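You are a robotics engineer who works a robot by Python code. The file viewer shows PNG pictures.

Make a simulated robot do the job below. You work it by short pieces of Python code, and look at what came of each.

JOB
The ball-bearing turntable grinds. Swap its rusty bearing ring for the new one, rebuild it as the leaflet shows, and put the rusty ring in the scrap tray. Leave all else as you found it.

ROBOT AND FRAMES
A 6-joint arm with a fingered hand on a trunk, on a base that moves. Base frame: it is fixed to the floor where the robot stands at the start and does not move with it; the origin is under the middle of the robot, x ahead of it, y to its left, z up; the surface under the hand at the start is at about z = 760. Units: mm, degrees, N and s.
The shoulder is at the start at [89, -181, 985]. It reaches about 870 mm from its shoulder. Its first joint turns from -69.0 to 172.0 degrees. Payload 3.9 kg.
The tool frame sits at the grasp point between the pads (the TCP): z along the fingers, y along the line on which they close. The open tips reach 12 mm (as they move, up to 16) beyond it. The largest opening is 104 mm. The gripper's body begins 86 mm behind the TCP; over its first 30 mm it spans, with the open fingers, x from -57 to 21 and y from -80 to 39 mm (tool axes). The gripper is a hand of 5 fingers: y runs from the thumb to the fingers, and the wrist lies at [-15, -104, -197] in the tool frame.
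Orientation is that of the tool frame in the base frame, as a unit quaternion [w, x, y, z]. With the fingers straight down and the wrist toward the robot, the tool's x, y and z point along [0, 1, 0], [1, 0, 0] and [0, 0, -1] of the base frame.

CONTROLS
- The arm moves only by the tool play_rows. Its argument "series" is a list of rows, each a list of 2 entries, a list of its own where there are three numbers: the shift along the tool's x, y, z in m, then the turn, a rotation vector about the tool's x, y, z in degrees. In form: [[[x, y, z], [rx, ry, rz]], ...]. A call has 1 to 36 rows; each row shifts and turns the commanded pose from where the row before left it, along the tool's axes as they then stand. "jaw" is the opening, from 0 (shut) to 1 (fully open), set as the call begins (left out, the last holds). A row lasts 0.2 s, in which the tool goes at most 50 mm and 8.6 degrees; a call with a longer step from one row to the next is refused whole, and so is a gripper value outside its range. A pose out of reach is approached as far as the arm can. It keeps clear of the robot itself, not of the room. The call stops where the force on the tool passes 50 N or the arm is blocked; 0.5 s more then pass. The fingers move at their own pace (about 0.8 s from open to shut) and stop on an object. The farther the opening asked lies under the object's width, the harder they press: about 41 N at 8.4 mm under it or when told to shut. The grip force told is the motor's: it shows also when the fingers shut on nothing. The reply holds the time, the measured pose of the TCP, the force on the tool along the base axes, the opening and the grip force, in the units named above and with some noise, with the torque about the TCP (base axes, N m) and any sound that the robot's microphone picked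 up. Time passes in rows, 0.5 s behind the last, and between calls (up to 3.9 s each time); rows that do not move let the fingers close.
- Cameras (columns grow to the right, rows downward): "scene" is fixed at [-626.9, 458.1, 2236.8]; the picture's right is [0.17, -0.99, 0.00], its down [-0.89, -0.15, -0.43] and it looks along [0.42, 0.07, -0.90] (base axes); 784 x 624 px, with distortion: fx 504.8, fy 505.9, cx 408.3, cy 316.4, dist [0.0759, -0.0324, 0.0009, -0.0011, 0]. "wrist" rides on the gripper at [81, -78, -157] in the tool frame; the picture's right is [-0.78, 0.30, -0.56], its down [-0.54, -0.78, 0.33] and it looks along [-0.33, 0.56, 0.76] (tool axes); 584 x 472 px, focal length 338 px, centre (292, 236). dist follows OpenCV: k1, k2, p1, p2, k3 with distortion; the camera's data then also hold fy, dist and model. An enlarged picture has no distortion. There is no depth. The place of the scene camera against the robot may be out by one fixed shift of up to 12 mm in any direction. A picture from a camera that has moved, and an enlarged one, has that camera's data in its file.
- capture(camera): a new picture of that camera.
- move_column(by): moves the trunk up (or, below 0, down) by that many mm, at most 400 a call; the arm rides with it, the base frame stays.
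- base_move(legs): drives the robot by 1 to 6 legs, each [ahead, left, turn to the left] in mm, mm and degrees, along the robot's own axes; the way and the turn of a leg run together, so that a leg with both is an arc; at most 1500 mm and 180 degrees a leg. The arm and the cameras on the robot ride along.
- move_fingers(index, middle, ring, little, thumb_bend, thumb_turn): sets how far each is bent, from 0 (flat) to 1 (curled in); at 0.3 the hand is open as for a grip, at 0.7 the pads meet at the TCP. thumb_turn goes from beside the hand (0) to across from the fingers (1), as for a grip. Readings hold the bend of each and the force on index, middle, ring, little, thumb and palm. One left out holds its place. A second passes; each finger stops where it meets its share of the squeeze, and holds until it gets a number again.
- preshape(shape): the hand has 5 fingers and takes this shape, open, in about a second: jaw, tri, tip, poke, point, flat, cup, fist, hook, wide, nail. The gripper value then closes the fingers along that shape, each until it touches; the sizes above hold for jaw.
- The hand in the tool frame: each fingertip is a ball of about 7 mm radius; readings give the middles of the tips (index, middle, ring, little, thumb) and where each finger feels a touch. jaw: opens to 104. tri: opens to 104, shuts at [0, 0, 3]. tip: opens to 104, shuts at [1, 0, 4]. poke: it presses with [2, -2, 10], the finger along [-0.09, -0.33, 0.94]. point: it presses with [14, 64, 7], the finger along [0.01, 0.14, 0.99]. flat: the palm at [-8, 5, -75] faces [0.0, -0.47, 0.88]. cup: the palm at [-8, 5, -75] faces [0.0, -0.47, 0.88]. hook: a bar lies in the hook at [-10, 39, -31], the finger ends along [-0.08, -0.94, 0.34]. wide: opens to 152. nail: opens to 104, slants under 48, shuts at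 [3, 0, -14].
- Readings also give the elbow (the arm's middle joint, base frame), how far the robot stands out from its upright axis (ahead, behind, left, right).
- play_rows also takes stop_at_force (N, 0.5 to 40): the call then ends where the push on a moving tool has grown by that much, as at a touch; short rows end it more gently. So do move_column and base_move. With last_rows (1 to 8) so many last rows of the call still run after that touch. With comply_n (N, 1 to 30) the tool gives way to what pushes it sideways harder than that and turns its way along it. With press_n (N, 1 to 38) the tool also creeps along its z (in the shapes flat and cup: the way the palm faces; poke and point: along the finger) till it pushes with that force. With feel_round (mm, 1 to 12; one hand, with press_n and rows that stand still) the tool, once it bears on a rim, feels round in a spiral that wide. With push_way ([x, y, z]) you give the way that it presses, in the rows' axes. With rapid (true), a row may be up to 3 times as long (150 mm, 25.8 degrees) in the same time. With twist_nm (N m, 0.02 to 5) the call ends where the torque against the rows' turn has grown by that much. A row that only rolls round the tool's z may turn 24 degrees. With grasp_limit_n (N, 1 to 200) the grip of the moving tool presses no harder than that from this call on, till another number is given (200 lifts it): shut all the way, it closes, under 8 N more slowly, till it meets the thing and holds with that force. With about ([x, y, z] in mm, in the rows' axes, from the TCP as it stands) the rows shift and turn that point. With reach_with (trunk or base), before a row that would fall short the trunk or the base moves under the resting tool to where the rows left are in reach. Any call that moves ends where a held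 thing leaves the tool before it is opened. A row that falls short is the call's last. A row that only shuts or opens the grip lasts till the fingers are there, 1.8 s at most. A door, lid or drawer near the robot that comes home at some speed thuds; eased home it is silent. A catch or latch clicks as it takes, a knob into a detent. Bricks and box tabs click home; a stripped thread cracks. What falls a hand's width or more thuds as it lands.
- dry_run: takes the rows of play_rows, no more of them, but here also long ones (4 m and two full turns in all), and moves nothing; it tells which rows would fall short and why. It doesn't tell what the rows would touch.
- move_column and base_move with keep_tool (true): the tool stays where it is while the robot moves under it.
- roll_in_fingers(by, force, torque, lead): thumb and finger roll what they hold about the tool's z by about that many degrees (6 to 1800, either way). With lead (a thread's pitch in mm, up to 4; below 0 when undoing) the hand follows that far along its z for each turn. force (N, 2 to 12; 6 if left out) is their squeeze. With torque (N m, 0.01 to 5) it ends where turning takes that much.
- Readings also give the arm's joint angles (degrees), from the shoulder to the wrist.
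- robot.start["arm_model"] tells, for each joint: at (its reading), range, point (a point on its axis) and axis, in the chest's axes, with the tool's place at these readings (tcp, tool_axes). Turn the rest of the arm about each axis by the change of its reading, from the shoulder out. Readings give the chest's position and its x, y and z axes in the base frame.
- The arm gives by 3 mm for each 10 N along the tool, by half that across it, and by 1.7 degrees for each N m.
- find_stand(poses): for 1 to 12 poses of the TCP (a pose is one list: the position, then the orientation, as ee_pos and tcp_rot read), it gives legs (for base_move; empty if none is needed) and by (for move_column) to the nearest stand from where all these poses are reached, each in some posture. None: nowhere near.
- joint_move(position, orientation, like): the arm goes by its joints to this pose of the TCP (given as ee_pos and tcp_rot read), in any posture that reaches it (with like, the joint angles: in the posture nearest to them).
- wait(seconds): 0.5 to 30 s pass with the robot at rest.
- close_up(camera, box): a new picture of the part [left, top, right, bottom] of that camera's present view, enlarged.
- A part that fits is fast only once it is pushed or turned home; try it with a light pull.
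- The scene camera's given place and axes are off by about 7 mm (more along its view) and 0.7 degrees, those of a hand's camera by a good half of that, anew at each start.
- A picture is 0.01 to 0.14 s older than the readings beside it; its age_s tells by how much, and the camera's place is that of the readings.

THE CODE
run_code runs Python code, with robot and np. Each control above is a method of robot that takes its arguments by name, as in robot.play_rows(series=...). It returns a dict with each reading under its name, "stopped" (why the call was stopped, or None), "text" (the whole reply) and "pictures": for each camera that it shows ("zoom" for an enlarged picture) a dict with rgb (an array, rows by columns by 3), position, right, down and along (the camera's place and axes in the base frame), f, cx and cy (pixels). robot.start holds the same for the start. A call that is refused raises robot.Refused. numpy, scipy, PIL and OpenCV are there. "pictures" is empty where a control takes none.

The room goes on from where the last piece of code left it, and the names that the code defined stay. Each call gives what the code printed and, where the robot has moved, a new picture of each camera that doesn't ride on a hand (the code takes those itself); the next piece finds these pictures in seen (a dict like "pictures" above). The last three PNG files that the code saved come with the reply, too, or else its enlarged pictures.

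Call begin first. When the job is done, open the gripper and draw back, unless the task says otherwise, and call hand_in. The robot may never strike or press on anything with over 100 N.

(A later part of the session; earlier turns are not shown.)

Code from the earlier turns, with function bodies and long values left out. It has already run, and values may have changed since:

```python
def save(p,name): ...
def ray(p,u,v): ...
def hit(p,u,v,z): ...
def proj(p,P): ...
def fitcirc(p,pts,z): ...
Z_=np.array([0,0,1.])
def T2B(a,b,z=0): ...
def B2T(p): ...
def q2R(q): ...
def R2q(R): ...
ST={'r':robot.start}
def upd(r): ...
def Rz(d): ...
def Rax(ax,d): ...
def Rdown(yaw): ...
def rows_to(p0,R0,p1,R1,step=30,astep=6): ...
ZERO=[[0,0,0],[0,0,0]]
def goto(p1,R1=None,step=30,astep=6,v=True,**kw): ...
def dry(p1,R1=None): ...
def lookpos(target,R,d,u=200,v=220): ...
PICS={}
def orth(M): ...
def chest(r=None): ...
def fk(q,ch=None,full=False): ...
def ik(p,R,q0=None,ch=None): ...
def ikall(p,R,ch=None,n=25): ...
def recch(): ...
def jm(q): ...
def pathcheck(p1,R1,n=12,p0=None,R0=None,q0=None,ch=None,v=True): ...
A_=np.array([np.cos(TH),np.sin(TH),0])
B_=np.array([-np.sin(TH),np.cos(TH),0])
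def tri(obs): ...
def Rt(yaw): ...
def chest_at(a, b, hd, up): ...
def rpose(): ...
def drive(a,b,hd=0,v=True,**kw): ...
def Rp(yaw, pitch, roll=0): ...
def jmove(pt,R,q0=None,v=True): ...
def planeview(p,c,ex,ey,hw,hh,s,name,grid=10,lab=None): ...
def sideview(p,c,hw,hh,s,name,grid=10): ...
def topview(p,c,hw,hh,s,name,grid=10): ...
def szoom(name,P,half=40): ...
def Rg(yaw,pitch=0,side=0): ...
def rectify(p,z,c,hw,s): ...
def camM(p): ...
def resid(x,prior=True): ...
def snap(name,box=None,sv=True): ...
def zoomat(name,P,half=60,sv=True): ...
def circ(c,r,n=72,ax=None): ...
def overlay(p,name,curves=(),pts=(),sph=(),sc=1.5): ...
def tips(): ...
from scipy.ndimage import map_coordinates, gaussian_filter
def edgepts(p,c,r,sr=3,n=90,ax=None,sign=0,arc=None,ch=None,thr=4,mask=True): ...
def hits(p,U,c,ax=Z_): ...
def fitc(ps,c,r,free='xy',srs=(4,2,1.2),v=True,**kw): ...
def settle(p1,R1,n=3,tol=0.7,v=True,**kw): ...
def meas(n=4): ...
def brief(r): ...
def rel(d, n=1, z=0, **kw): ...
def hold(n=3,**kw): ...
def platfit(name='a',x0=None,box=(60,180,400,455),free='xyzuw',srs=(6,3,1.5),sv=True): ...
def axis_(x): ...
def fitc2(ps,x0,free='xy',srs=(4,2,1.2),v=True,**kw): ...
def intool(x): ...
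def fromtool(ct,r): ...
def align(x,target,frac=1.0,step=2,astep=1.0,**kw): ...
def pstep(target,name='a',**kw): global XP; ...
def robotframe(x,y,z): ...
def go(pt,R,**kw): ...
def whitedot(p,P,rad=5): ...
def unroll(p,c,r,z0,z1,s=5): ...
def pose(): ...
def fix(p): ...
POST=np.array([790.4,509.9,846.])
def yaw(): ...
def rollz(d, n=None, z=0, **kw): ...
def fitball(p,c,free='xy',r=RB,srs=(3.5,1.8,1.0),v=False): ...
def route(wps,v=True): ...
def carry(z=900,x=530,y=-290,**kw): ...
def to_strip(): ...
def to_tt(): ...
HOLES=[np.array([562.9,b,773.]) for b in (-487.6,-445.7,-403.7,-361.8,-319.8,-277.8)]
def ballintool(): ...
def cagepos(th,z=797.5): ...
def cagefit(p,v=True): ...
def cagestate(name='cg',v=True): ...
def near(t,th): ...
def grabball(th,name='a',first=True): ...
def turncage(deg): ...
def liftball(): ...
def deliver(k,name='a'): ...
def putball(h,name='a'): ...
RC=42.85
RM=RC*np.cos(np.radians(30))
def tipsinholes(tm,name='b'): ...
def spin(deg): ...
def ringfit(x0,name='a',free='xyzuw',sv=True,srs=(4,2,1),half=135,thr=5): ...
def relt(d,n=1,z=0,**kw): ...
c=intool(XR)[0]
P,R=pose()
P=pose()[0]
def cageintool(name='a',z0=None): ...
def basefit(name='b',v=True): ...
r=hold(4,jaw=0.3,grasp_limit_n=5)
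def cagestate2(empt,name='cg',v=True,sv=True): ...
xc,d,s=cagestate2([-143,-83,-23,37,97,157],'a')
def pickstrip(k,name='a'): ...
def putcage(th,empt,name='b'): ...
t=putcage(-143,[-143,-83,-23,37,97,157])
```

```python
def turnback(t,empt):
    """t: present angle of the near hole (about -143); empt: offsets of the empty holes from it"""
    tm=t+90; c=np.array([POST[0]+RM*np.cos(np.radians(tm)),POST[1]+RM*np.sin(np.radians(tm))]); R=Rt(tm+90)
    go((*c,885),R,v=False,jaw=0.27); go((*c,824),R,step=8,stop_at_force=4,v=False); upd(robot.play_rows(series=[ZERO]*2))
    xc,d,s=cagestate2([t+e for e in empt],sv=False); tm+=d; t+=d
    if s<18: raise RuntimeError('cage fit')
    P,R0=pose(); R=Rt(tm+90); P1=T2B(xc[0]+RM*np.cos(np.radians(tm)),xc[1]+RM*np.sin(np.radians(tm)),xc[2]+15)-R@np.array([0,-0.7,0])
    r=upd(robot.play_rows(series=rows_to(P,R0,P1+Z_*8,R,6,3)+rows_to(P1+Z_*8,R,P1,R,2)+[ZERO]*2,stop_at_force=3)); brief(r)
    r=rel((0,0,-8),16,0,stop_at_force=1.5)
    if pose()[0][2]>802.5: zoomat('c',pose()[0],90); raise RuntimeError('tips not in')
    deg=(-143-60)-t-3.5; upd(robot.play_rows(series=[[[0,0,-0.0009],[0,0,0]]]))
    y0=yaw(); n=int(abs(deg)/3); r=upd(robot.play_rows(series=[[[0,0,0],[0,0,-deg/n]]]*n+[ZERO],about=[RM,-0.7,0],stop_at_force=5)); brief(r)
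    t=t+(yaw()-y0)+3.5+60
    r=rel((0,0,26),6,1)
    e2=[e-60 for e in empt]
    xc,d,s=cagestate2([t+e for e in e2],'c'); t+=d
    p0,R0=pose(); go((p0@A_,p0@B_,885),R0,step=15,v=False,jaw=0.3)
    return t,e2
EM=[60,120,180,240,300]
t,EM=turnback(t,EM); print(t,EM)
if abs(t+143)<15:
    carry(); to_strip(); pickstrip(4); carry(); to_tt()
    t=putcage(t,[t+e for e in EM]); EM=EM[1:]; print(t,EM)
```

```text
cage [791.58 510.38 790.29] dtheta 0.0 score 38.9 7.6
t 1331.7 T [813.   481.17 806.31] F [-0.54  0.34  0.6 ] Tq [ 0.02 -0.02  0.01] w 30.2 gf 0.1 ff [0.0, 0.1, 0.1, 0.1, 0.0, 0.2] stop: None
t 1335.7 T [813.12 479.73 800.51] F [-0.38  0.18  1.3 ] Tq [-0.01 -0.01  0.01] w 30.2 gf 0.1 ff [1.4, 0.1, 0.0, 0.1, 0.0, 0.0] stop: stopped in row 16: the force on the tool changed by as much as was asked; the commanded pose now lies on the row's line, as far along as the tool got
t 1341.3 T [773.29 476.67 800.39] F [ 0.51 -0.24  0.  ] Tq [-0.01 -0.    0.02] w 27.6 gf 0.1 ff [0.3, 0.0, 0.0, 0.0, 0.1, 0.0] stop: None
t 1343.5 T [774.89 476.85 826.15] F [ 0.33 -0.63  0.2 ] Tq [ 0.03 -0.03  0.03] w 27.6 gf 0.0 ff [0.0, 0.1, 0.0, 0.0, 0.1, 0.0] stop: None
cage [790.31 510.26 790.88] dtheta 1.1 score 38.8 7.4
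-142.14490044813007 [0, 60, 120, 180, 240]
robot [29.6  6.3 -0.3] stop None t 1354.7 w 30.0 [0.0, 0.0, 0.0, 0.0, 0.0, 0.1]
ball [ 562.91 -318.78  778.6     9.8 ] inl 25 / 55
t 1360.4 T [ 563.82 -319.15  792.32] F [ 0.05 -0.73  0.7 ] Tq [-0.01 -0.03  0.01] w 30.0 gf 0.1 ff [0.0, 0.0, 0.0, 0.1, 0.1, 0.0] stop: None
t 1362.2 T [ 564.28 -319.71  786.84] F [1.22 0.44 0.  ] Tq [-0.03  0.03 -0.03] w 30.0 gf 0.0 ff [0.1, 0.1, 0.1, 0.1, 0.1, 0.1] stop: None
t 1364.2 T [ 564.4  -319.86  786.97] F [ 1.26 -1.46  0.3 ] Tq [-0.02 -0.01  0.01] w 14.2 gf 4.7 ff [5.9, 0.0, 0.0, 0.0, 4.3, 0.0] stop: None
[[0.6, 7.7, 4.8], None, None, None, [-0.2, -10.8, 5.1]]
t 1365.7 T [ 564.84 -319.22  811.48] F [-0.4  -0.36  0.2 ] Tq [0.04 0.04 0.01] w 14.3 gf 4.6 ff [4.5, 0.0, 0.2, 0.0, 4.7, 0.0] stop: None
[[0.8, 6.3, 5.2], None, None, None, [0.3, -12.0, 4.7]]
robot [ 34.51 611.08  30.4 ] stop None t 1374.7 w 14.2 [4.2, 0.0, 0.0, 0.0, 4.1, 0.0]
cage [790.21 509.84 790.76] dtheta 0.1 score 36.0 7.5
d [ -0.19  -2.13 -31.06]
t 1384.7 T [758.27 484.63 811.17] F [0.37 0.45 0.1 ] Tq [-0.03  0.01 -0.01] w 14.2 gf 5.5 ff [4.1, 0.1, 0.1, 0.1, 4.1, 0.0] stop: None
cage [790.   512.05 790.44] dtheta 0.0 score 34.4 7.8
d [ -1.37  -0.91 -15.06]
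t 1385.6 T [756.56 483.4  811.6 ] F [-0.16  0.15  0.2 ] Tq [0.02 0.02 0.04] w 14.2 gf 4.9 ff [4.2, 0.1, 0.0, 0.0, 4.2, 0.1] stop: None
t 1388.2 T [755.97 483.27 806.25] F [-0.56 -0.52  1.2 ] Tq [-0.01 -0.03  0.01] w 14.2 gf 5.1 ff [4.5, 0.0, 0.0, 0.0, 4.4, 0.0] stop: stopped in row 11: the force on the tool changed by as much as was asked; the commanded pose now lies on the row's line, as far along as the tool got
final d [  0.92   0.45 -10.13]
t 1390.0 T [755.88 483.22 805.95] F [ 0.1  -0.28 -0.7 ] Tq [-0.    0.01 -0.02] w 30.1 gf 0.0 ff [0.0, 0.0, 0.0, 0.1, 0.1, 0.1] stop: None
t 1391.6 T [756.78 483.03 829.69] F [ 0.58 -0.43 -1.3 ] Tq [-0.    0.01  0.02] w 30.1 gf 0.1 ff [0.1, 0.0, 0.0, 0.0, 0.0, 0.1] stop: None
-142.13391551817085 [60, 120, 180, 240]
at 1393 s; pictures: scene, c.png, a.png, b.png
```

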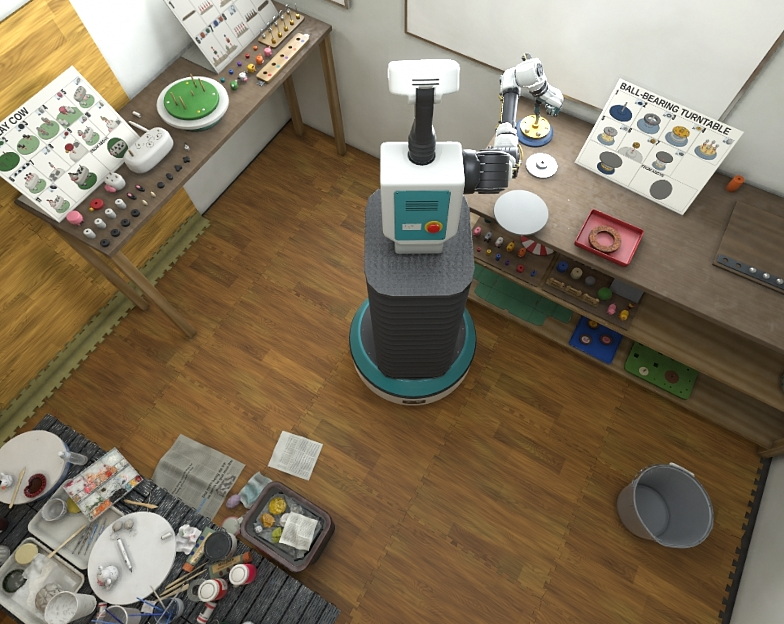

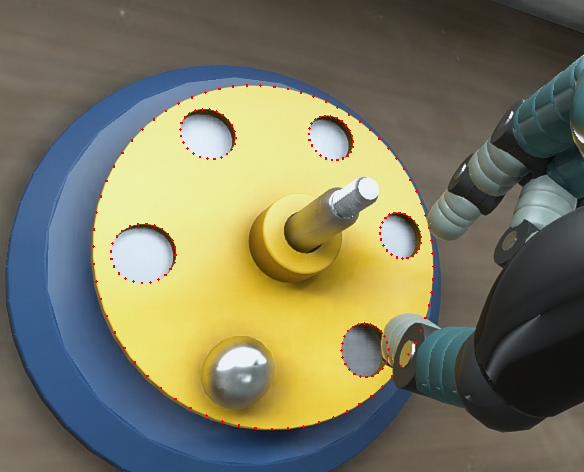

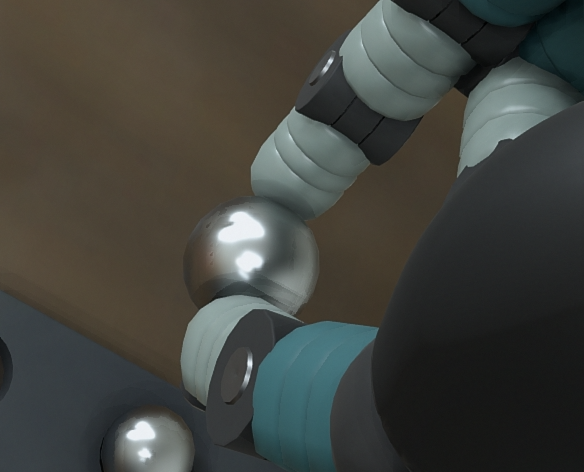

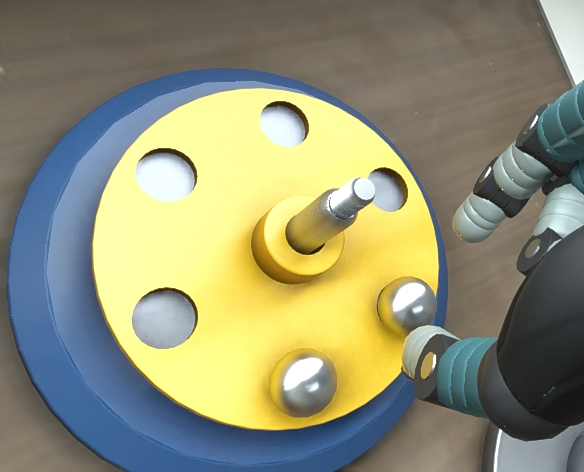

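```python
t,EM=turnback(t,EM); print(t,EM)
if abs(t+143)<15:
    carry(); to_strip(); pickstrip(3); carry(); to_tt()
    t=putcage(t,[t+e for e in EM]); EM=EM[1:]; print(t,EM)
```

```text
cage [790.02 511.86 790.79] dtheta -0.1 score 39.0 7.8
t 1402.5 T [813.02 481.55 806.16] F [ 0.3   0.64 -0.3 ] Tq [-0.03 -0.    0.06] w 30.1 gf 0.0 ff [0.0, 0.0, 0.0, 0.1, 0.0, 0.0] stop: None
t 1406.4 T [812.34 481.43 799.59] F [-0.42  0.28 -0.5 ] Tq [-0.   -0.02  0.03] w 26.6 gf 5.3 ff [0.8, 0.1, 0.0, 0.0, 1.1, 0.0] stop: stopped in row 16: the force on the tool changed by as much as was asked; the commanded pose now lies on the row's line, as far along as the tool got
t 1412.8 T [772.71 475.81 801.52] F [ 0.26 -0.12 -0.2 ] Tq [-0.01 -0.03 -0.02] w 28.8 gf 0.0 ff [0.1, 0.1, 0.0, 0.0, 0.0, 0.0] stop: None
t 1414.3 T [772.96 476.95 826.06] F [0.38 0.13 0.8 ] Tq [-0.   -0.02  0.  ] w 28.8 gf 0.0 ff [0.0, 0.1, 0.0, 0.0, 0.1, 0.1] stop: None
cage [789.46 509.82 790.84] dtheta 1.0 score 38.4 8.0
-142.03464181448376 [0, 60, 120, 180]
robot [33.59 29.37  0.5 ] stop None t 1425.4 w 32.4 [0.0, 0.1, 0.0, 0.0, 0.1, 0.1]
ball [ 562.78 -361.09  778.6     9.8 ] inl 32 / 54
t 1431.7 T [ 562.06 -359.63  793.18] F [0.46 0.48 0.2 ] Tq [-0.02 -0.02 -0.02] w 32.4 gf 0.1 ff [0.1, 0.0, 0.1, 0.0, 0.0, 0.0] stop: None
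t 1433.5 T [ 563.4  -362.72  787.16] F [-0.62 -0.65 -0.1 ] Tq [0.06 0.01 0.  ] w 32.4 gf 0.2 ff [0.0, 0.1, 0.0, 0.0, 0.1, 0.0] stop: None
t 1435.7 T [ 563.48 -362.59  787.37] F [-0.5  -0.39  0.5 ] Tq [ 0.    0.   -0.02] w 16.1 gf 4.6 ff [4.3, 0.1, 0.0, 0.1, 4.1, 0.0] stop: None
[[0.4, 9.0, 5.2], None, None, None, [0.5, -9.6, 5.4]]
t 1437.2 T [ 563.55 -361.35  810.54] F [-0.15 -0.48 -0.2 ] Tq [-0.04  0.04  0.  ] w 16.1 gf 4.8 ff [3.9, 0.0, 0.1, 0.0, 3.9, 0.0] stop: None
[[0.7, 8.7, 5.4], None, None, None, [0.0, -10.1, 4.7]]
robot [33.52 29.88  0.5 ] stop stopped in leg 1: the held thing left the tool; the commanded pose is now the measured one t 1443.1 w 0.1 [0.1, 0.0, 0.1, 0.0, 0.0, 0.0]
Traceback (most recent call last):
  File "code121", line 4, in <module>
    carry(); to_strip(); pickstrip(3); carry(); to_tt()
                                                ~~~~~^^
  File "code76", line 15, in to_tt
    def to_tt(): route([(-10,60,0),(-10,620,0),(35,620,30)])
                 ~~~~~^^^^^^^^^^^^^^^^^^^^^^^^^^^^^^^^^^^^^^
  File "code76", line 10, in route
    if r['stopped']: raise RuntimeError(r['text'])
                     ^^^^^^^^^^^^^^^^^^^^^^^^^^^^^
RuntimeError: time: 1443.1
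ee_pos: [448.0, -431.1, 900.3]
tcp_rot: [0.003, 0.862, 0.507, 0.002]
ft_force: [-0.3, 1.1, 0.5]
ft_torque: [-0.02, 0.0, 0.01]
grip_width: 0.1
gripper_force: 5.4
shape: tip
bend: [0.69, 1.0, 1.0, 1.0, 0.7, 1.0]
finger forces: [0.1, 0.0, 0.1, 0.0, 0.0, 0.0]
fingertips: [[1.7, 4.0, 3.7], [-9.1, -3.3, -56.8], [-24.9, -5.0, -63.9], [-36.1, -5.5, -69.6], [-0.7, -6.6, 3.0]]
joint angles: [26.0, 8.7, 0.0, 108.6, 2.4, -94.3, 10.1]
elbow: [134.2, -262.0, 915.9]
trunk travel left (down, up): [-312.0, 145.0]
robot x, y, heading: [41.6, 16.9, -19.1]
stands out: [575.0, 311.0, 288.0, 354.0]
chest position: [26.5, 18.1, 1207.7]
chest axes: [[0.9426, -0.3288, -0.0581], [0.3294, 0.9442, 0.0023], [0.0541, -0.0213, 0.9983]]
stopped in leg 1: the held thing left the tool; the commanded pose is now the measured one
at 1443 s; pictures: scene, c.png, a.png
```

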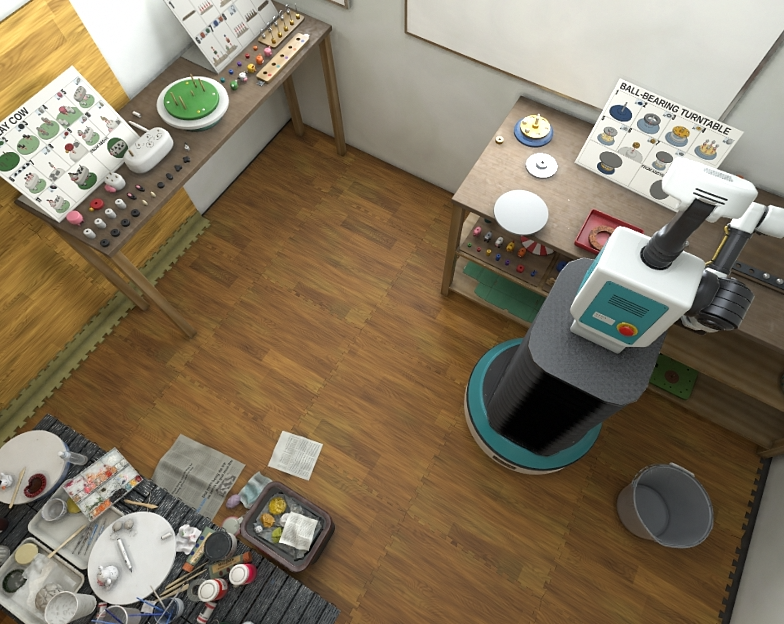

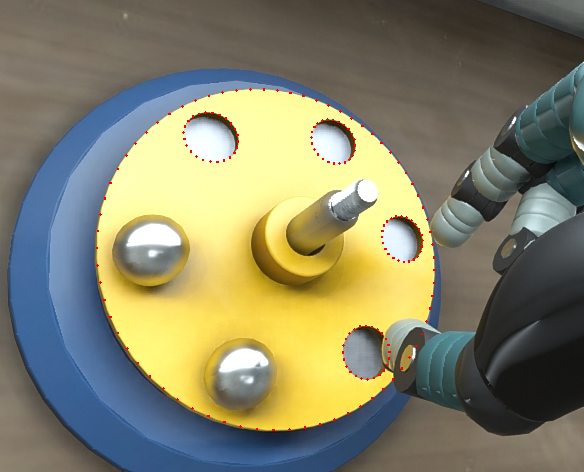

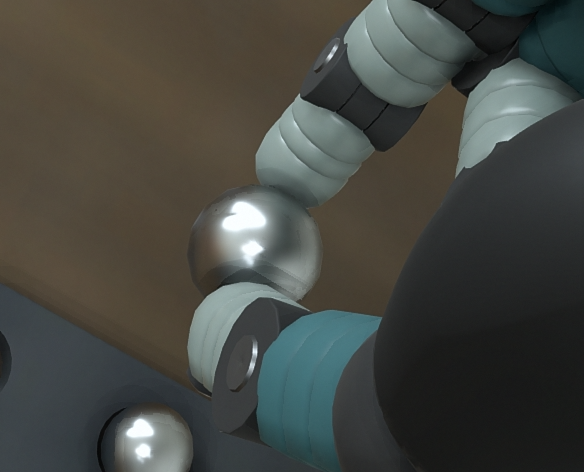

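```python
snap('a')
r=robot.close_up(camera='scene',box=[640,160,784,400]); save(r['pictures']['zoom'],'b.png')
r=robot.close_up(camera='scene',box=[520,330,784,600]); save(r['pictures']['zoom'],'c.png')
```

```text
at 1443 s; pictures: a.png, b.png, c.png
```

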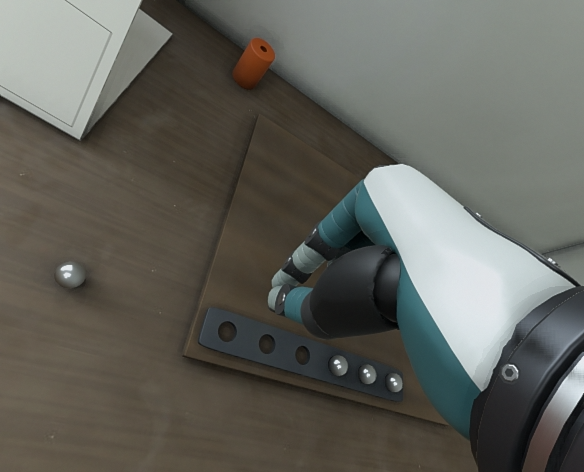

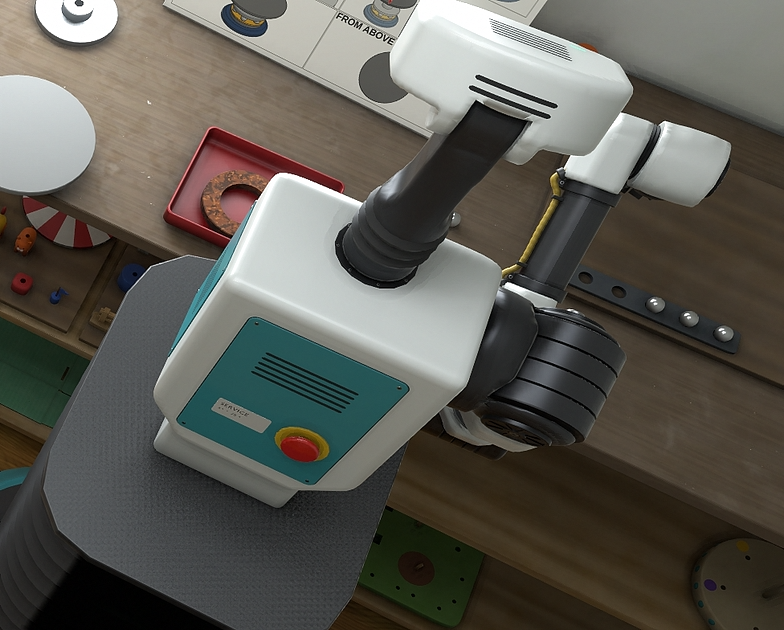

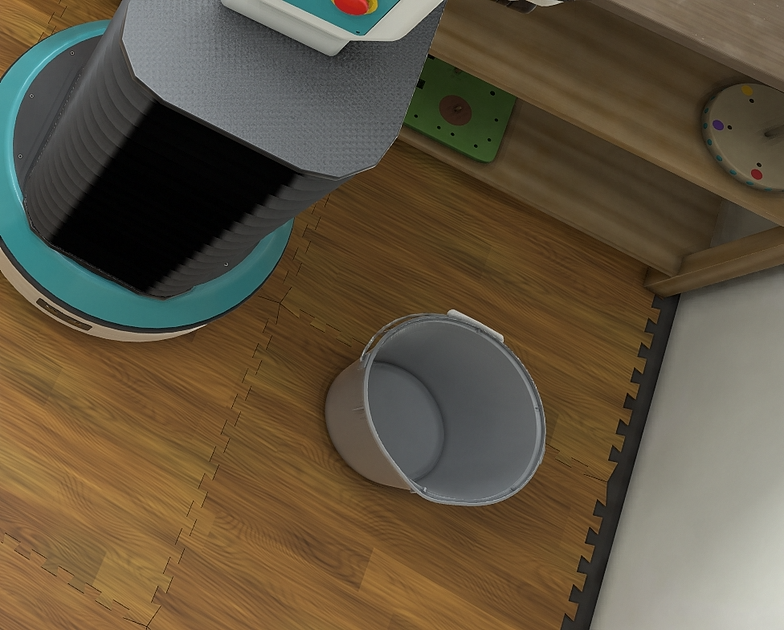

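```python
p=PICS['a']; b0=B2T(hit(p,70,274,769.8)); print(b0,ST['r']['time'])
p=snap('x',sv=False); x,n=fitball(p,b0,'xy',r=9.8,srs=(8,4,2),v=True); b1=x[:3]
r=upd(robot.wait(seconds=0.5)); p=snap('a'); x,n=fitball(p,b1,'xy',r=9.8,srs=(8,4,2),v=True); print(r['time'],x[:3]-b1)
```

```text
[ 570.42 -145.13  769.8 ] 1443.1
ball [ 565.94 -145.79  769.8     9.8 ] inl 15 / 53
ball [ 568.16 -147.01  769.8     9.8 ] inl 17 / 60
1443.6 [ 2.22 -1.21  0.  ]
at 1444 s; pictures: scene, a.png
```

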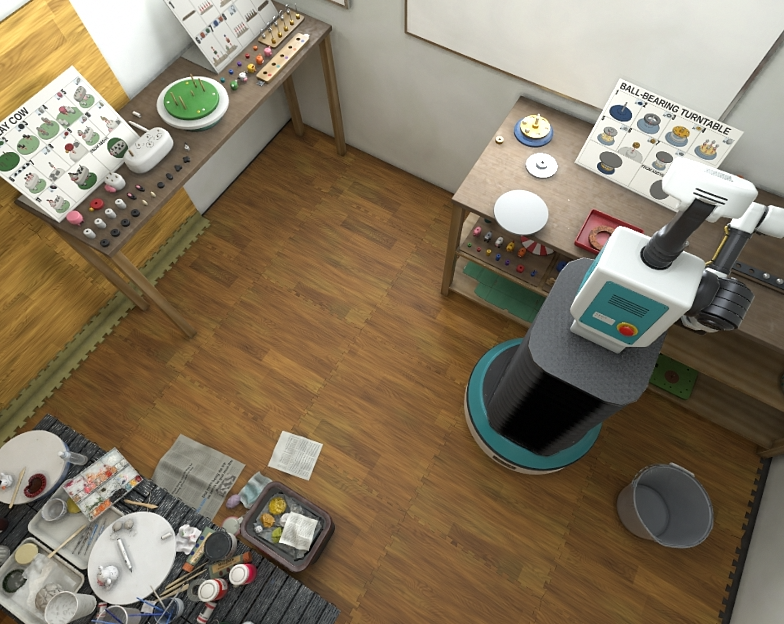

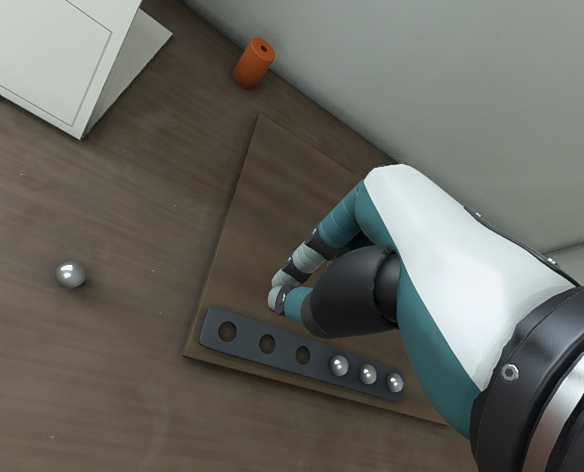

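```python
print(pose())
print(t,EM)
```

```text
(array([ 448.95, -431.61,  899.94]), array([[ 0.49,  0.87,  0.01],
       [ 0.87, -0.49, -0.  ],
       [ 0.  ,  0.01, -1.  ]]))
-142.03464181448376 [0, 60, 120, 180]
at 1444 s; pictures: none, as the robot has not moved
```

```python
route([(-10,60,0),(-10,150,0)])
print(ST['r']['text'])
print(B2T(pose()[0]))
go((570,-150,870),Rt(0),step=15,v=False,jaw=0.3); hold(2)
p=snap('a'); p=zoomat('b',T2B(570,-145,770),60)
x,n=fitball(p,(570,-145,769.8),'xy',r=9.8,srs=(5,3.5,1.8,1),v=True)
```

```text
robot [-10.12 149.46   0.4 ] stop None t 1445.9 w 0.1 [0.0, 0.1, 0.1, 0.1, 0.1, 0.1]
time: 1445.9
ee_pos: [446.2, -304.8, 900.3]
tcp_rot: [0.003, 0.862, 0.507, 0.002]
ft_force: [-0.2, 0.2, -0.1]
ft_torque: [-0.01, -0.01, -0.03]
grip_width: 0.1
gripper_force: 4.8
shape: tip
bend: [0.69, 1.0, 1.0, 1.0, 0.7, 1.0]
finger forces: [0.0, 0.1, 0.1, 0.1, 0.1, 0.1]
fingertips: [[1.7, 4.0, 3.7], [-9.1, -3.3, -56.8], [-24.9, -5.0, -63.9], [-36.1, -5.5, -69.6], [-0.7, -6.6, 3.0]]
joint angles: [26.0, 8.8, 0.0, 108.5, 2.5, -94.2, 10.2]
elbow: [131.4, -134.2, 914.8]
trunk travel left (down, up): [-312.0, 145.0]
robot x, y, heading: [40.6, 144.2, -19.2]
stands out: [576.0, 324.0, 284.0, 354.0]
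chest position: [24.7, 146.4, 1207.5]
chest axes: [[0.9426, -0.3287, -0.0583], [0.3294, 0.9442, 0.0023], [0.0543, -0.0214, 0.9983]]
[ 522.59 -137.13  900.47]
t 1447.7 T [ 570.31 -150.36  870.08] F [-0.44  0.05 -0.4 ] Tq [-0.04  0.04  0.02] w 31.1 gf 0.0 ff [0.0, 0.0, 0.0, 0.0, 0.0, 0.0] stop: None
ball [ 568.71 -144.84  769.8     9.8 ] inl 21 / 36
at 1448 s; pictures: scene, a.png, b.png
```

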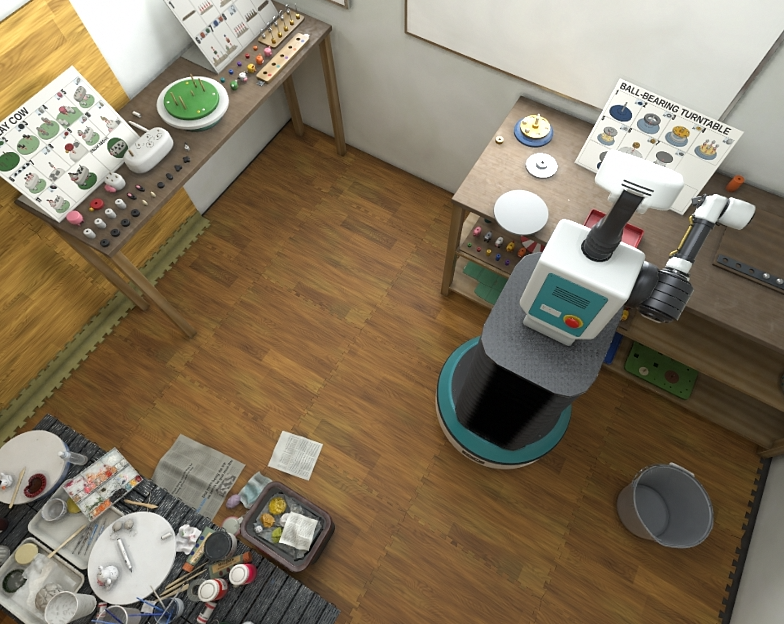

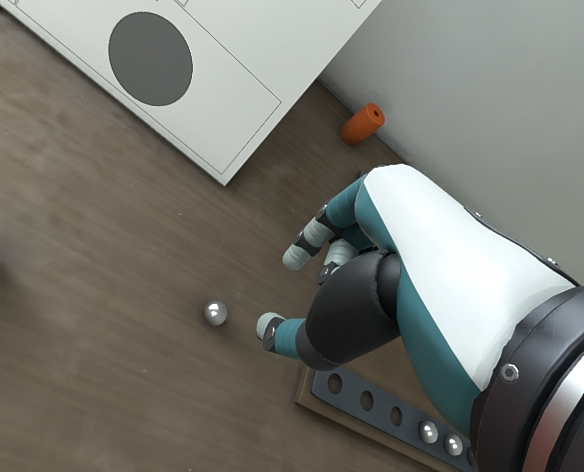

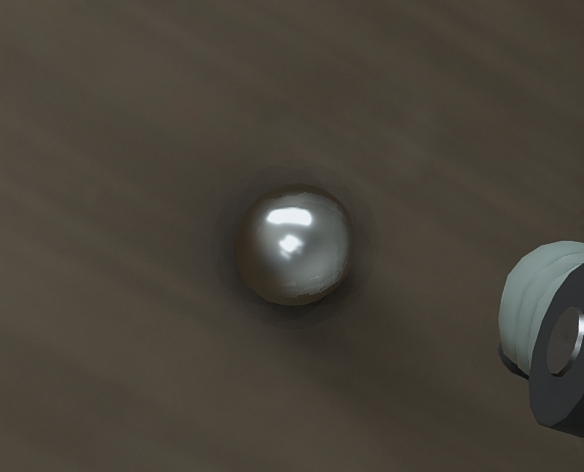

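```python
go((568.7,-144.8,805),Rt(0),step=8,v=False,stop_at_force=4); hold(2)
p=zoomat('b',T2B(569,-145,770),50)
x,n=fitball(p,(568.7,-144.8,769.8),'xy',r=9.8,srs=(3.5,1.8,1),v=True)
from PIL import Image, ImageDraw
def drawball(p,x,name):
    im=Image.fromarray(p['rgb']); d=ImageDraw.Draw(im)
    C=T2B(*x[:3]); ax=p['position']-C; ax/=np.linalg.norm(ax); u=np.cross(ax,Z_); u/=np.linalg.norm(u); v=np.cross(ax,u)
    for th in np.radians(np.arange(0,360,10)):
        q=proj(p,C+9.8*(np.cos(th)*u+np.sin(th)*v))[0]; d.ellipse([q[0]-1,q[1]-1,q[0]+1,q[1]+1],fill=(255,0,0))
    im.save(name+'.png')
drawball(p,x,'b')
print(ST['r']['fingertips'])
```

```text
t 1451.2 T [ 568.04 -143.56  806.74] F [ 1.12 -0.45  0.4 ] Tq [ 0.01 -0.02  0.02] w 31.1 gf 0.1 ff [0.1, 0.0, 0.0, 0.0, 0.0, 0.0] stop: None
ball [ 568.66 -144.48  769.8     9.8 ] inl 27 / 46
[[0.2, 21.8, 4.1], [-8.3, -3.7, -46.3], [-25.9, -7.0, -54.2], [-35.0, -7.3, -61.8], [0.0, -24.7, 3.2]]
at 1451 s; pictures: scene, b.png
```

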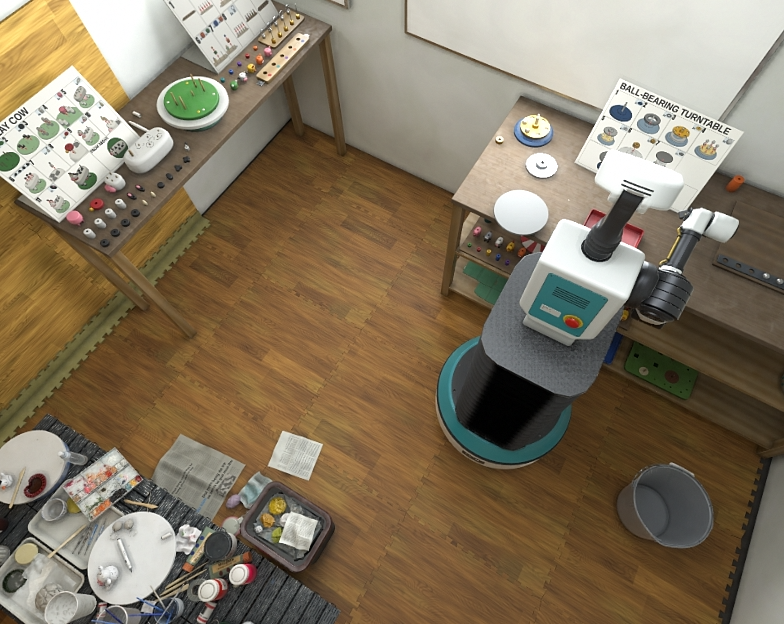

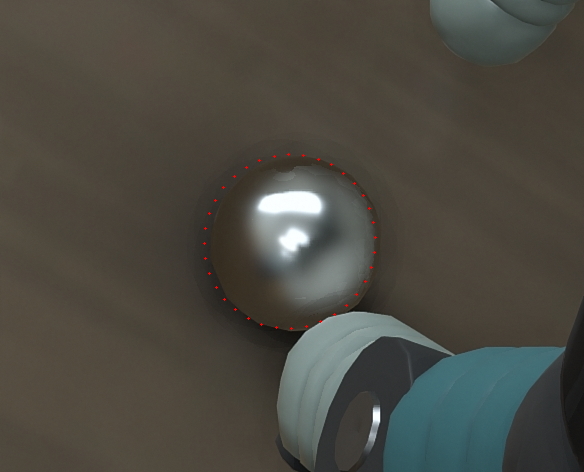

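```python
c=B2T(hit(p,(294,246),769.8)) if True else None
print(c)
c=np.array(c).ravel()[:2]
P,R=pose(); d=np.r_[c,0]-B2T(P+R@np.array([0,-0.4,0])); print(d)
r=rel((d[0]*.8,d[1]*.8,784-P[2]),8,2,stop_at_force=3)
P,R=pose(); d=np.r_[c,0]-B2T(P+R@np.array([0,-0.4,0])); print(d)
dd=d[:2]*.7 if np.linalg.norm(d[:2])>1.2 else (0,0)
r=rel((dd[0],dd[1],774.0-P[2]),10,2,stop_at_force=2)
p=zoomat('b',T2B(c[0],c[1],770),50); drawball(p,np.r_[c,769.8],'b')
print(B2T(pose()[0]))
```

```text
Traceback (most recent call last):
  File "code127", line 1, in <module>
    c=B2T(hit(p,(294,246),769.8)) if True else None
          ~~~^^^^^^^^^^^^^^^^^^^
TypeError: hit() missing 1 required positional argument: 'z'
at 1451 s; pictures: none, as the robot has not moved
```

```python
h_=hit(p,294,246,769.8); print(h_)
```

```text
[ 486.72 -327.39  769.8 ]
at 1451 s; pictures: none, as the robot has not moved
```

```python
c=B2T(h_)[:2]; print(c)
P,R=pose(); d=np.r_[c,0]-B2T(P+R@np.array([0,-0.4,0])); print(d)
r=rel((d[0]*.8,d[1]*.8,784-P[2]),8,2,stop_at_force=3)
P,R=pose(); d=np.r_[c,0]-B2T(P+R@np.array([0,-0.4,0])); print(d)
dd=d[:2]*.7 if np.linalg.norm(d[:2])>1.2 else (0,0)
r=rel((dd[0],dd[1],774.0-P[2]),10,2,stop_at_force=2)
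p=zoomat('b',T2B(c[0],c[1],770),50); drawball(p,np.r_[c,769.8],'b')
print(B2T(pose()[0]))
```

```text
[ 568.34 -145.15]
[   0.7    -1.59 -806.74]
t 1453.4 T [ 569.33 -145.86  783.26] F [-0.35  0.09 -0.2 ] Tq [-0.02 -0.01  0.  ] w 31.1 gf 0.0 ff [0.1, 0.0, 0.0, 0.0, 0.1, 0.0] stop: None
[  -0.59    0.71 -783.25]
t 1456.0 T [ 569.36 -144.83  773.76] F [ 0.34  0.23 -0.4 ] Tq [ 0.02 -0.02  0.03] w 31.1 gf 0.0 ff [0.0, 0.0, 0.1, 0.1, 0.0, 0.0] stop: None
[ 569.36 -144.83  773.76]
at 1456 s; pictures: scene, b.png
```

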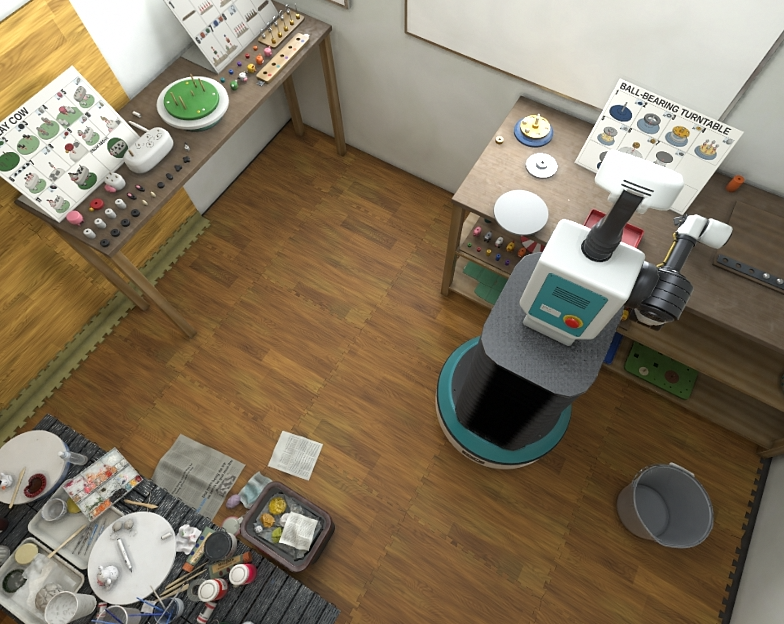

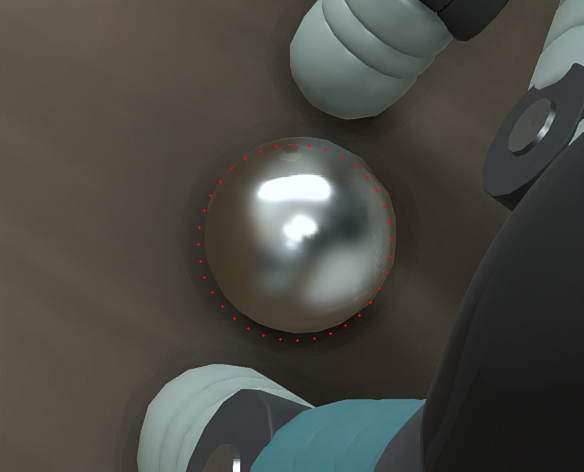

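```python
x,n=fitball(p,(c[0]+1,c[1],769.8),'xy',r=9.8,srs=(2,1.5,1),v=True)
P,R=pose(); print('ball in tool',R.T@(T2B(x[0],x[1],771.8)-P))
r=hold(8,jaw=0.0,grasp_limit_n=6); print(r.get('touch'),r['fingertips'])
print(ballintool())
p=zoomat('b',pose()[0],50)
```

```text
ball [ 569.38 -145.42  769.8     9.8 ] inl 51 / 53
ball in tool [-0.59  0.01  1.96]
t 1458.6 T [ 569.42 -144.69  773.85] F [ 0.08 -0.82 -0.9 ] Tq [ 0.01 -0.03 -0.01] w 13.2 gf 6.0 ff [5.4, 0.0, 0.0, 0.0, 5.5, 0.1] stop: None
[[-0.1, 8.7, 3.3], None, None, None, [0.5, -11.6, 2.9]] [[-0.2, 14.5, 4.5], [-8.5, -2.4, -59.1], [-25.2, -4.3, -66.1], [-36.6, -5.3, -70.1], [0.6, -16.3, 3.3]]
[ 0.2  -1.18  5.  ]
at 1459 s; pictures: scene, b.png
```

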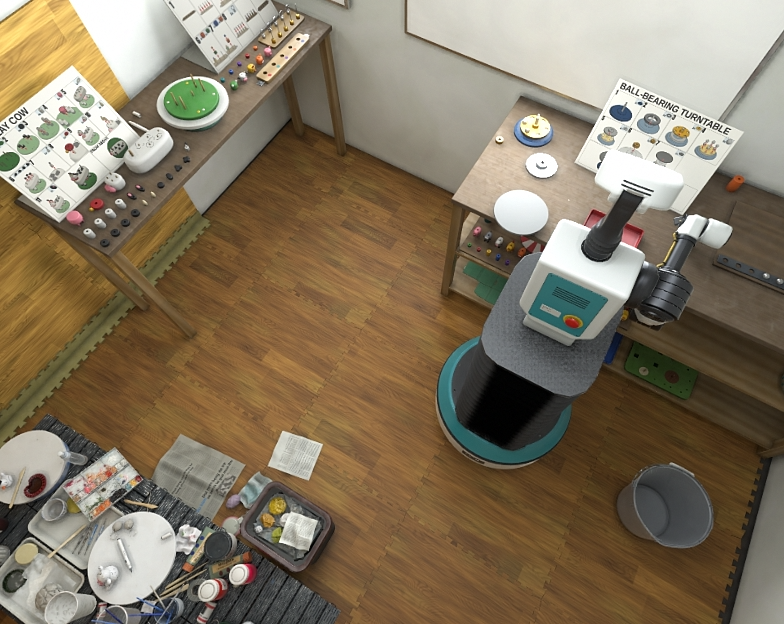

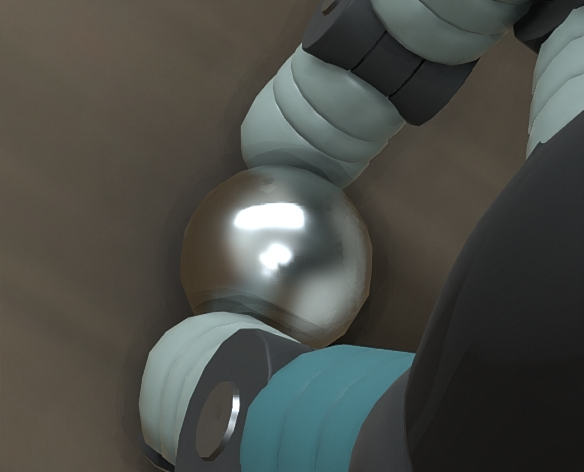

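```python
r=rel((0,0,8),4,2); print(r.get('touch'))
for i in range(2):
    r=upd(robot.wait(seconds=3)); print(r.get('touch'),r['grip_width'],r['finger forces'])
p=zoomat('b',pose()[0],50)
```

```text
t 1459.9 T [ 569.05 -145.48  781.81] F [ 0.16 -0.15 -1.1 ] Tq [-0.02  0.    0.02] w 13.2 gf 5.7 ff [5.4, 0.0, 0.0, 0.0, 5.4, 0.0] stop: None
[[0.4, 8.8, 3.9], None, None, None, [0.7, -11.3, 3.0]]
[[0.1, 8.5, 4.5], None, None, None, [-0.2, -10.5, 2.7]] 13.2 [5.4, 0.0, 0.0, 0.1, 5.5, 0.0]
[[-0.2, 8.7, 4.4], None, None, None, [1.1, -11.2, 2.8]] 13.2 [5.4, 0.0, 0.0, 0.0, 5.4, 0.0]
at 1466 s; pictures: scene, b.png
```

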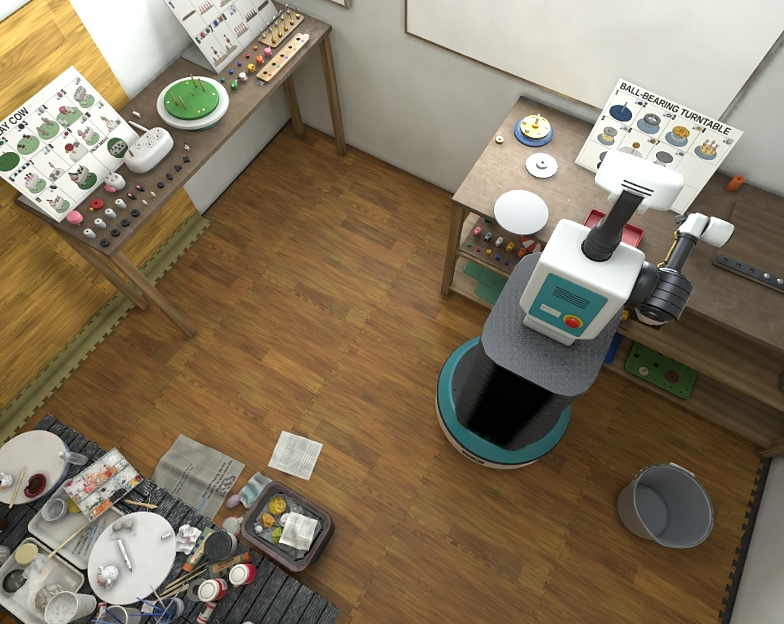

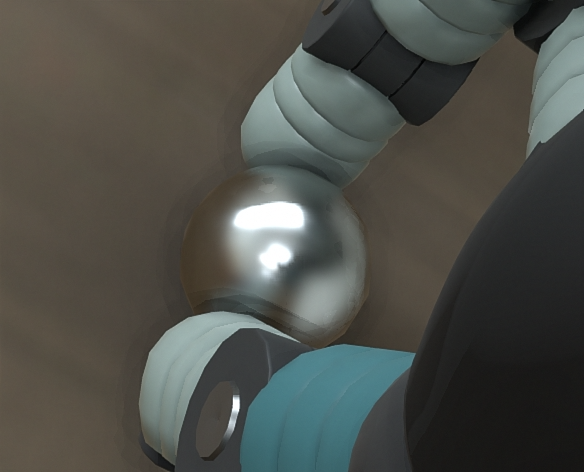

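```python
p0,R0=pose(); go((p0@A_,p0@B_,895),R0,step=12,v=False); carry(); print(ballintool())
route([(-10,620,0),(35,620,30)]); print(ballintool())
t=putcage(t,[t+e for e in EM]); EM=EM[1:]; print(t,EM)
```

```text
[ 1.   -1.58  5.35]
robot [ 33.9  625.31  29.8 ] stop None t 1475.0 w 14.8 [5.6, 0.1, 0.0, 0.0, 5.7, 0.0]
[ 0.62 -1.2   5.22]
cage [789.96 509.69 791.66] dtheta -0.1 score 35.7 6.9
d [ -0.55  -2.7  -30.6 ]
t 1484.6 T [757.08 483.3  812.59] F [-0.28 -0.42 -0.4 ] Tq [0.   0.02 0.01] w 15.5 gf 6.3 ff [5.0, 0.1, 0.0, 0.1, 5.1, 0.1] stop: None
cage [789.93 510.05 790.82] dtheta 0.1 score 33.8 8.5
d [ -0.44  -1.15 -16.59]
t 1485.5 T [757.87 481.71 811.01] F [-0.59 -0.42  0.  ] Tq [-0.03 -0.   -0.01] w 15.5 gf 5.8 ff [5.1, 0.0, 0.1, 0.0, 5.1, 0.0] stop: None
t 1488.8 T [756.72 480.77 804.06] F [-0.4  -0.36  0.9 ] Tq [-0.02  0.02 -0.01] w 15.6 gf 5.9 ff [6.1, 0.0, 0.0, 0.1, 5.2, 0.0] stop: stopped in row 14: the force on the tool changed by as much as was asked; the commanded pose now lies on the row's line, as far along as the tool got
final d [-0.08  1.38 -8.06]
t 1490.5 T [756.7  481.12 803.94] F [0.01 0.85 0.5 ] Tq [-0.01  0.02 -0.02] w 32.8 gf 0.1 ff [0.2, 0.0, 0.1, 0.0, 0.0, 0.0] stop: None
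t 1492.1 T [755.89 482.3  829.2 ] F [0.6  0.11 0.6 ] Tq [-0.02  0.    0.01] w 32.8 gf 0.1 ff [0.0, 0.0, 0.0, 0.1, 0.1, 0.0] stop: None
-141.94872694917416 [60, 120, 180]
at 1493 s; pictures: scene, b.png
```

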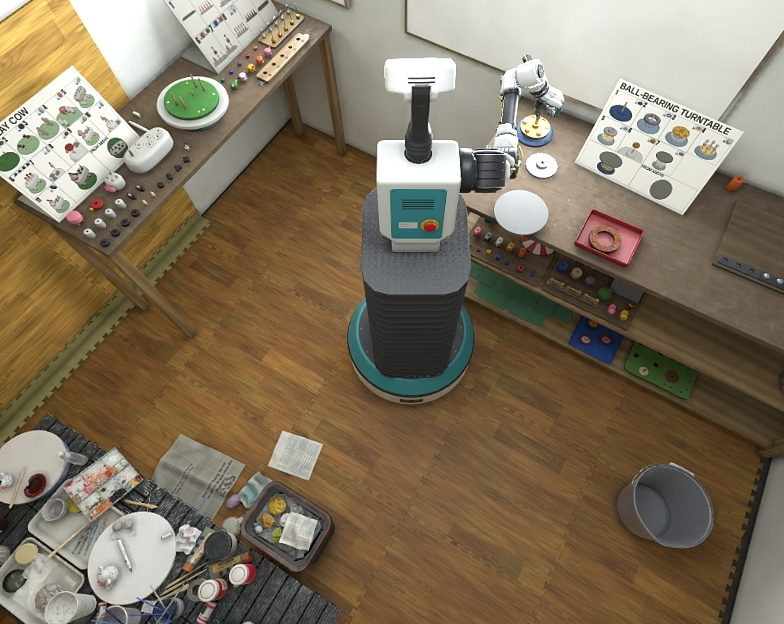

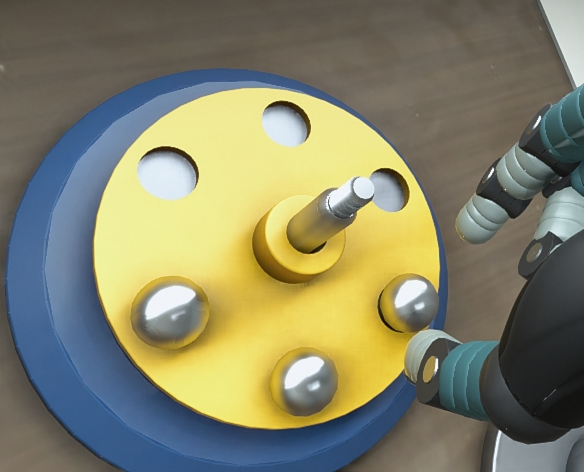

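```python
t,EM=turnback(t,EM); print(t,EM); carry(); to_strip()
```

```text
cage [790.02 510.33 791.55] dtheta -0.0 score 40.0 8.1
t 1502.3 T [812.17 480.38 805.06] F [ 0.69  0.14 -0.7 ] Tq [ 0.01 -0.01  0.01] w 28.7 gf 0.1 ff [0.0, 0.0, 0.1, 0.0, 0.1, 0.0] stop: None
t 1505.8 T [814.49 480.5  799.47] F [-0.3   0.53  2.1 ] Tq [ 0.01 -0.01  0.02] w 29.4 gf 0.1 ff [1.1, 0.1, 0.0, 0.1, 0.2, 0.0] stop: stopped in row 15: the force on the tool changed by as much as was asked; the commanded pose now lies on the row's line, as far along as the tool got
t 1511.3 T [773.74 474.77 799.84] F [-1.05  0.26 -0.4 ] Tq [-0.02 -0.02  0.03] w 28.8 gf 0.1 ff [0.2, 0.1, 0.0, 0.0, 0.1, 0.1] stop: None
t 1512.9 T [774.1  475.8  827.05] F [0.38 0.13 0.4 ] Tq [ 0.01 -0.03  0.01] w 28.8 gf 0.1 ff [0.0, 0.0, 0.1, 0.0, 0.0, 0.0] stop: None
cage [790.47 510.28 791.42] dtheta 0.4 score 39.1 8.1
-142.5383477963106 [0, 60, 120]
robot [33.08 20.38  0.4 ] stop None t 1523.8 w 32.0 [0.1, 0.0, 0.0, 0.0, 0.1, 0.0]
at 1524 s; pictures: scene, c.png
```

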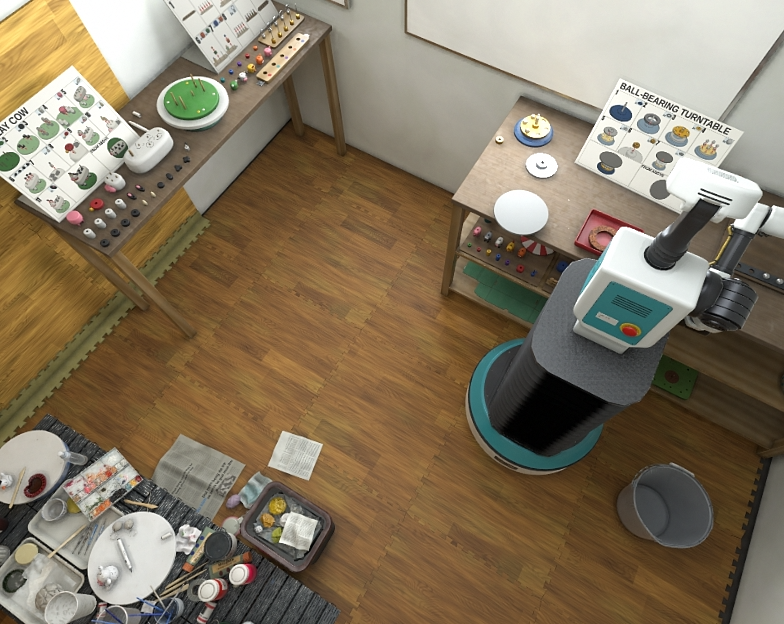

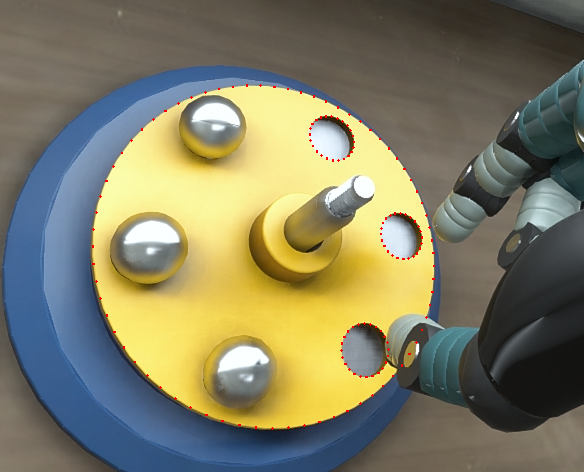

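```python
def pick2(k,name='a'):
    h=HOLES[k]; R=Rt(0)
    go((h[0],h[1],860),R,step=20,v=False,jaw=0.3); go((h[0],h[1],810),R,step=8,v=False,stop_at_force=4); upd(robot.play_rows(series=[ZERO]*2))
    p=zoomat('x',T2B(h[0],h[1],779),60,False); x,n=fitball(p,(h[0],h[1],778.6),'xy',r=9.8,srs=(2.5,1.5,1),v=True)
    c=(x[:2]+h[:2])/2 if (n>25 and np.linalg.norm(x[:2]-h[:2])<2.5) else h[:2]
    P,R=pose(); d=np.r_[c,0]-B2T(P+R@np.array([0,-0.4,0]))
    r=rel((d[0]*.8,d[1]*.8,793-P[2]),6,2,stop_at_force=3)
    p=zoomat('x',T2B(h[0],h[1],779),50,False); x,n=fitball(p,(c[0],c[1],778.6),'xy',r=9.8,srs=(2,1.5,1),v=True)
    if n>30 and np.linalg.norm(x[:2]-c)<2.5: c=x[:2]
    P,R=pose(); d=np.r_[c,0]-B2T(P+R@np.array([0,-0.4,0])); print('d',d[:2])
    dd=d[:2]*.7 if np.linalg.norm(d[:2])>0.9 else (0,0)
    r=rel((dd[0],dd[1],784.5-P[2]),14,2,stop_at_force=1.2)
    r=hold(7,jaw=0.0,grasp_limit_n=6); print(r.get('touch'),r['fingertips'])
    bt=ballintool()
    if bt is None or r['grip_width']<8 or abs(bt[0])>2.2: zoomat(name,pose()[0],70); raise RuntimeError('bad grip')
    r=rel((0,0,4),3,2); print(r.get('touch'))
    return zoomat(name,pose()[0],50)
def ballz(p):
    P,R=p['pose']; C=B2T(P+R@np.array([0,-1,5.5]))
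    x,n=fitball(p,C,'xyz',r=9.8,srs=(3,1.8,1),v=False); 
    return x,n
p=pick2(2)
for i in range(2):
    r=upd(robot.wait(seconds=4)); print(r.get('touch'),r['grip_width'],r['finger forces'])
p2=zoomat('b',pose()[0],50)
```

```text
ball [ 562.61 -402.35  778.6     9.8 ] inl 30 / 49
t 1531.1 T [ 562.37 -404.72  792.97] F [-0.02 -0.54 -1.  ] Tq [-0.02 -0.02  0.02] w 32.0 gf 0.1 ff [0.1, 0.0, 0.1, 0.0, 0.0, 0.0] stop: None
ball [ 561.73 -403.35  778.6     9.8 ] inl 36 / 60
d [-0.24  1.36]
t 1534.5 T [ 563.53 -403.46  784.79] F [-0.11  0.6  -0.2 ] Tq [-0.03  0.01 -0.01] w 32.0 gf 0.0 ff [0.0, 0.0, 0.0, 0.0, 0.1, 0.1] stop: None
t 1537.0 T [ 563.73 -404.17  785.97] F [ 3.28 -0.85  2.1 ] Tq [ 0.01 -0.1  -0.05] w 15.8 gf 6.0 ff [6.9, 0.0, 0.2, 0.0, 4.0, 0.0] stop: None
[[0.7, 14.1, 9.5], None, None, None, [-0.1, -8.6, 3.7]] [[1.5, 15.2, 4.1], [-8.1, -3.2, -58.6], [-25.2, -5.4, -64.9], [-37.2, -6.4, -69.3], [0.9, -14.8, 1.4]]
t 1538.1 T [ 562.37 -403.34  787.41] F [ 0.1  -0.28 -0.8 ] Tq [-0.03  0.03 -0.01] w 16.4 gf 5.9 ff [4.7, 0.0, 0.0, 0.1, 4.7, 0.0] stop: None
[[1.3, 9.4, 5.0], None, None, None, [0.2, -9.9, 4.2]]
[[1.0, 8.9, 4.3], None, None, None, [1.6, -10.4, 3.8]] 16.8 [4.5, 0.0, 0.1, 0.0, 4.6, 0.1]
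[[1.4, 9.1, 5.1], None, None, None, [0.8, -10.1, 4.1]] 16.8 [4.6, 0.0, 0.0, 0.0, 4.6, 0.0]
at 1546 s; pictures: scene, a.png, b.png
```

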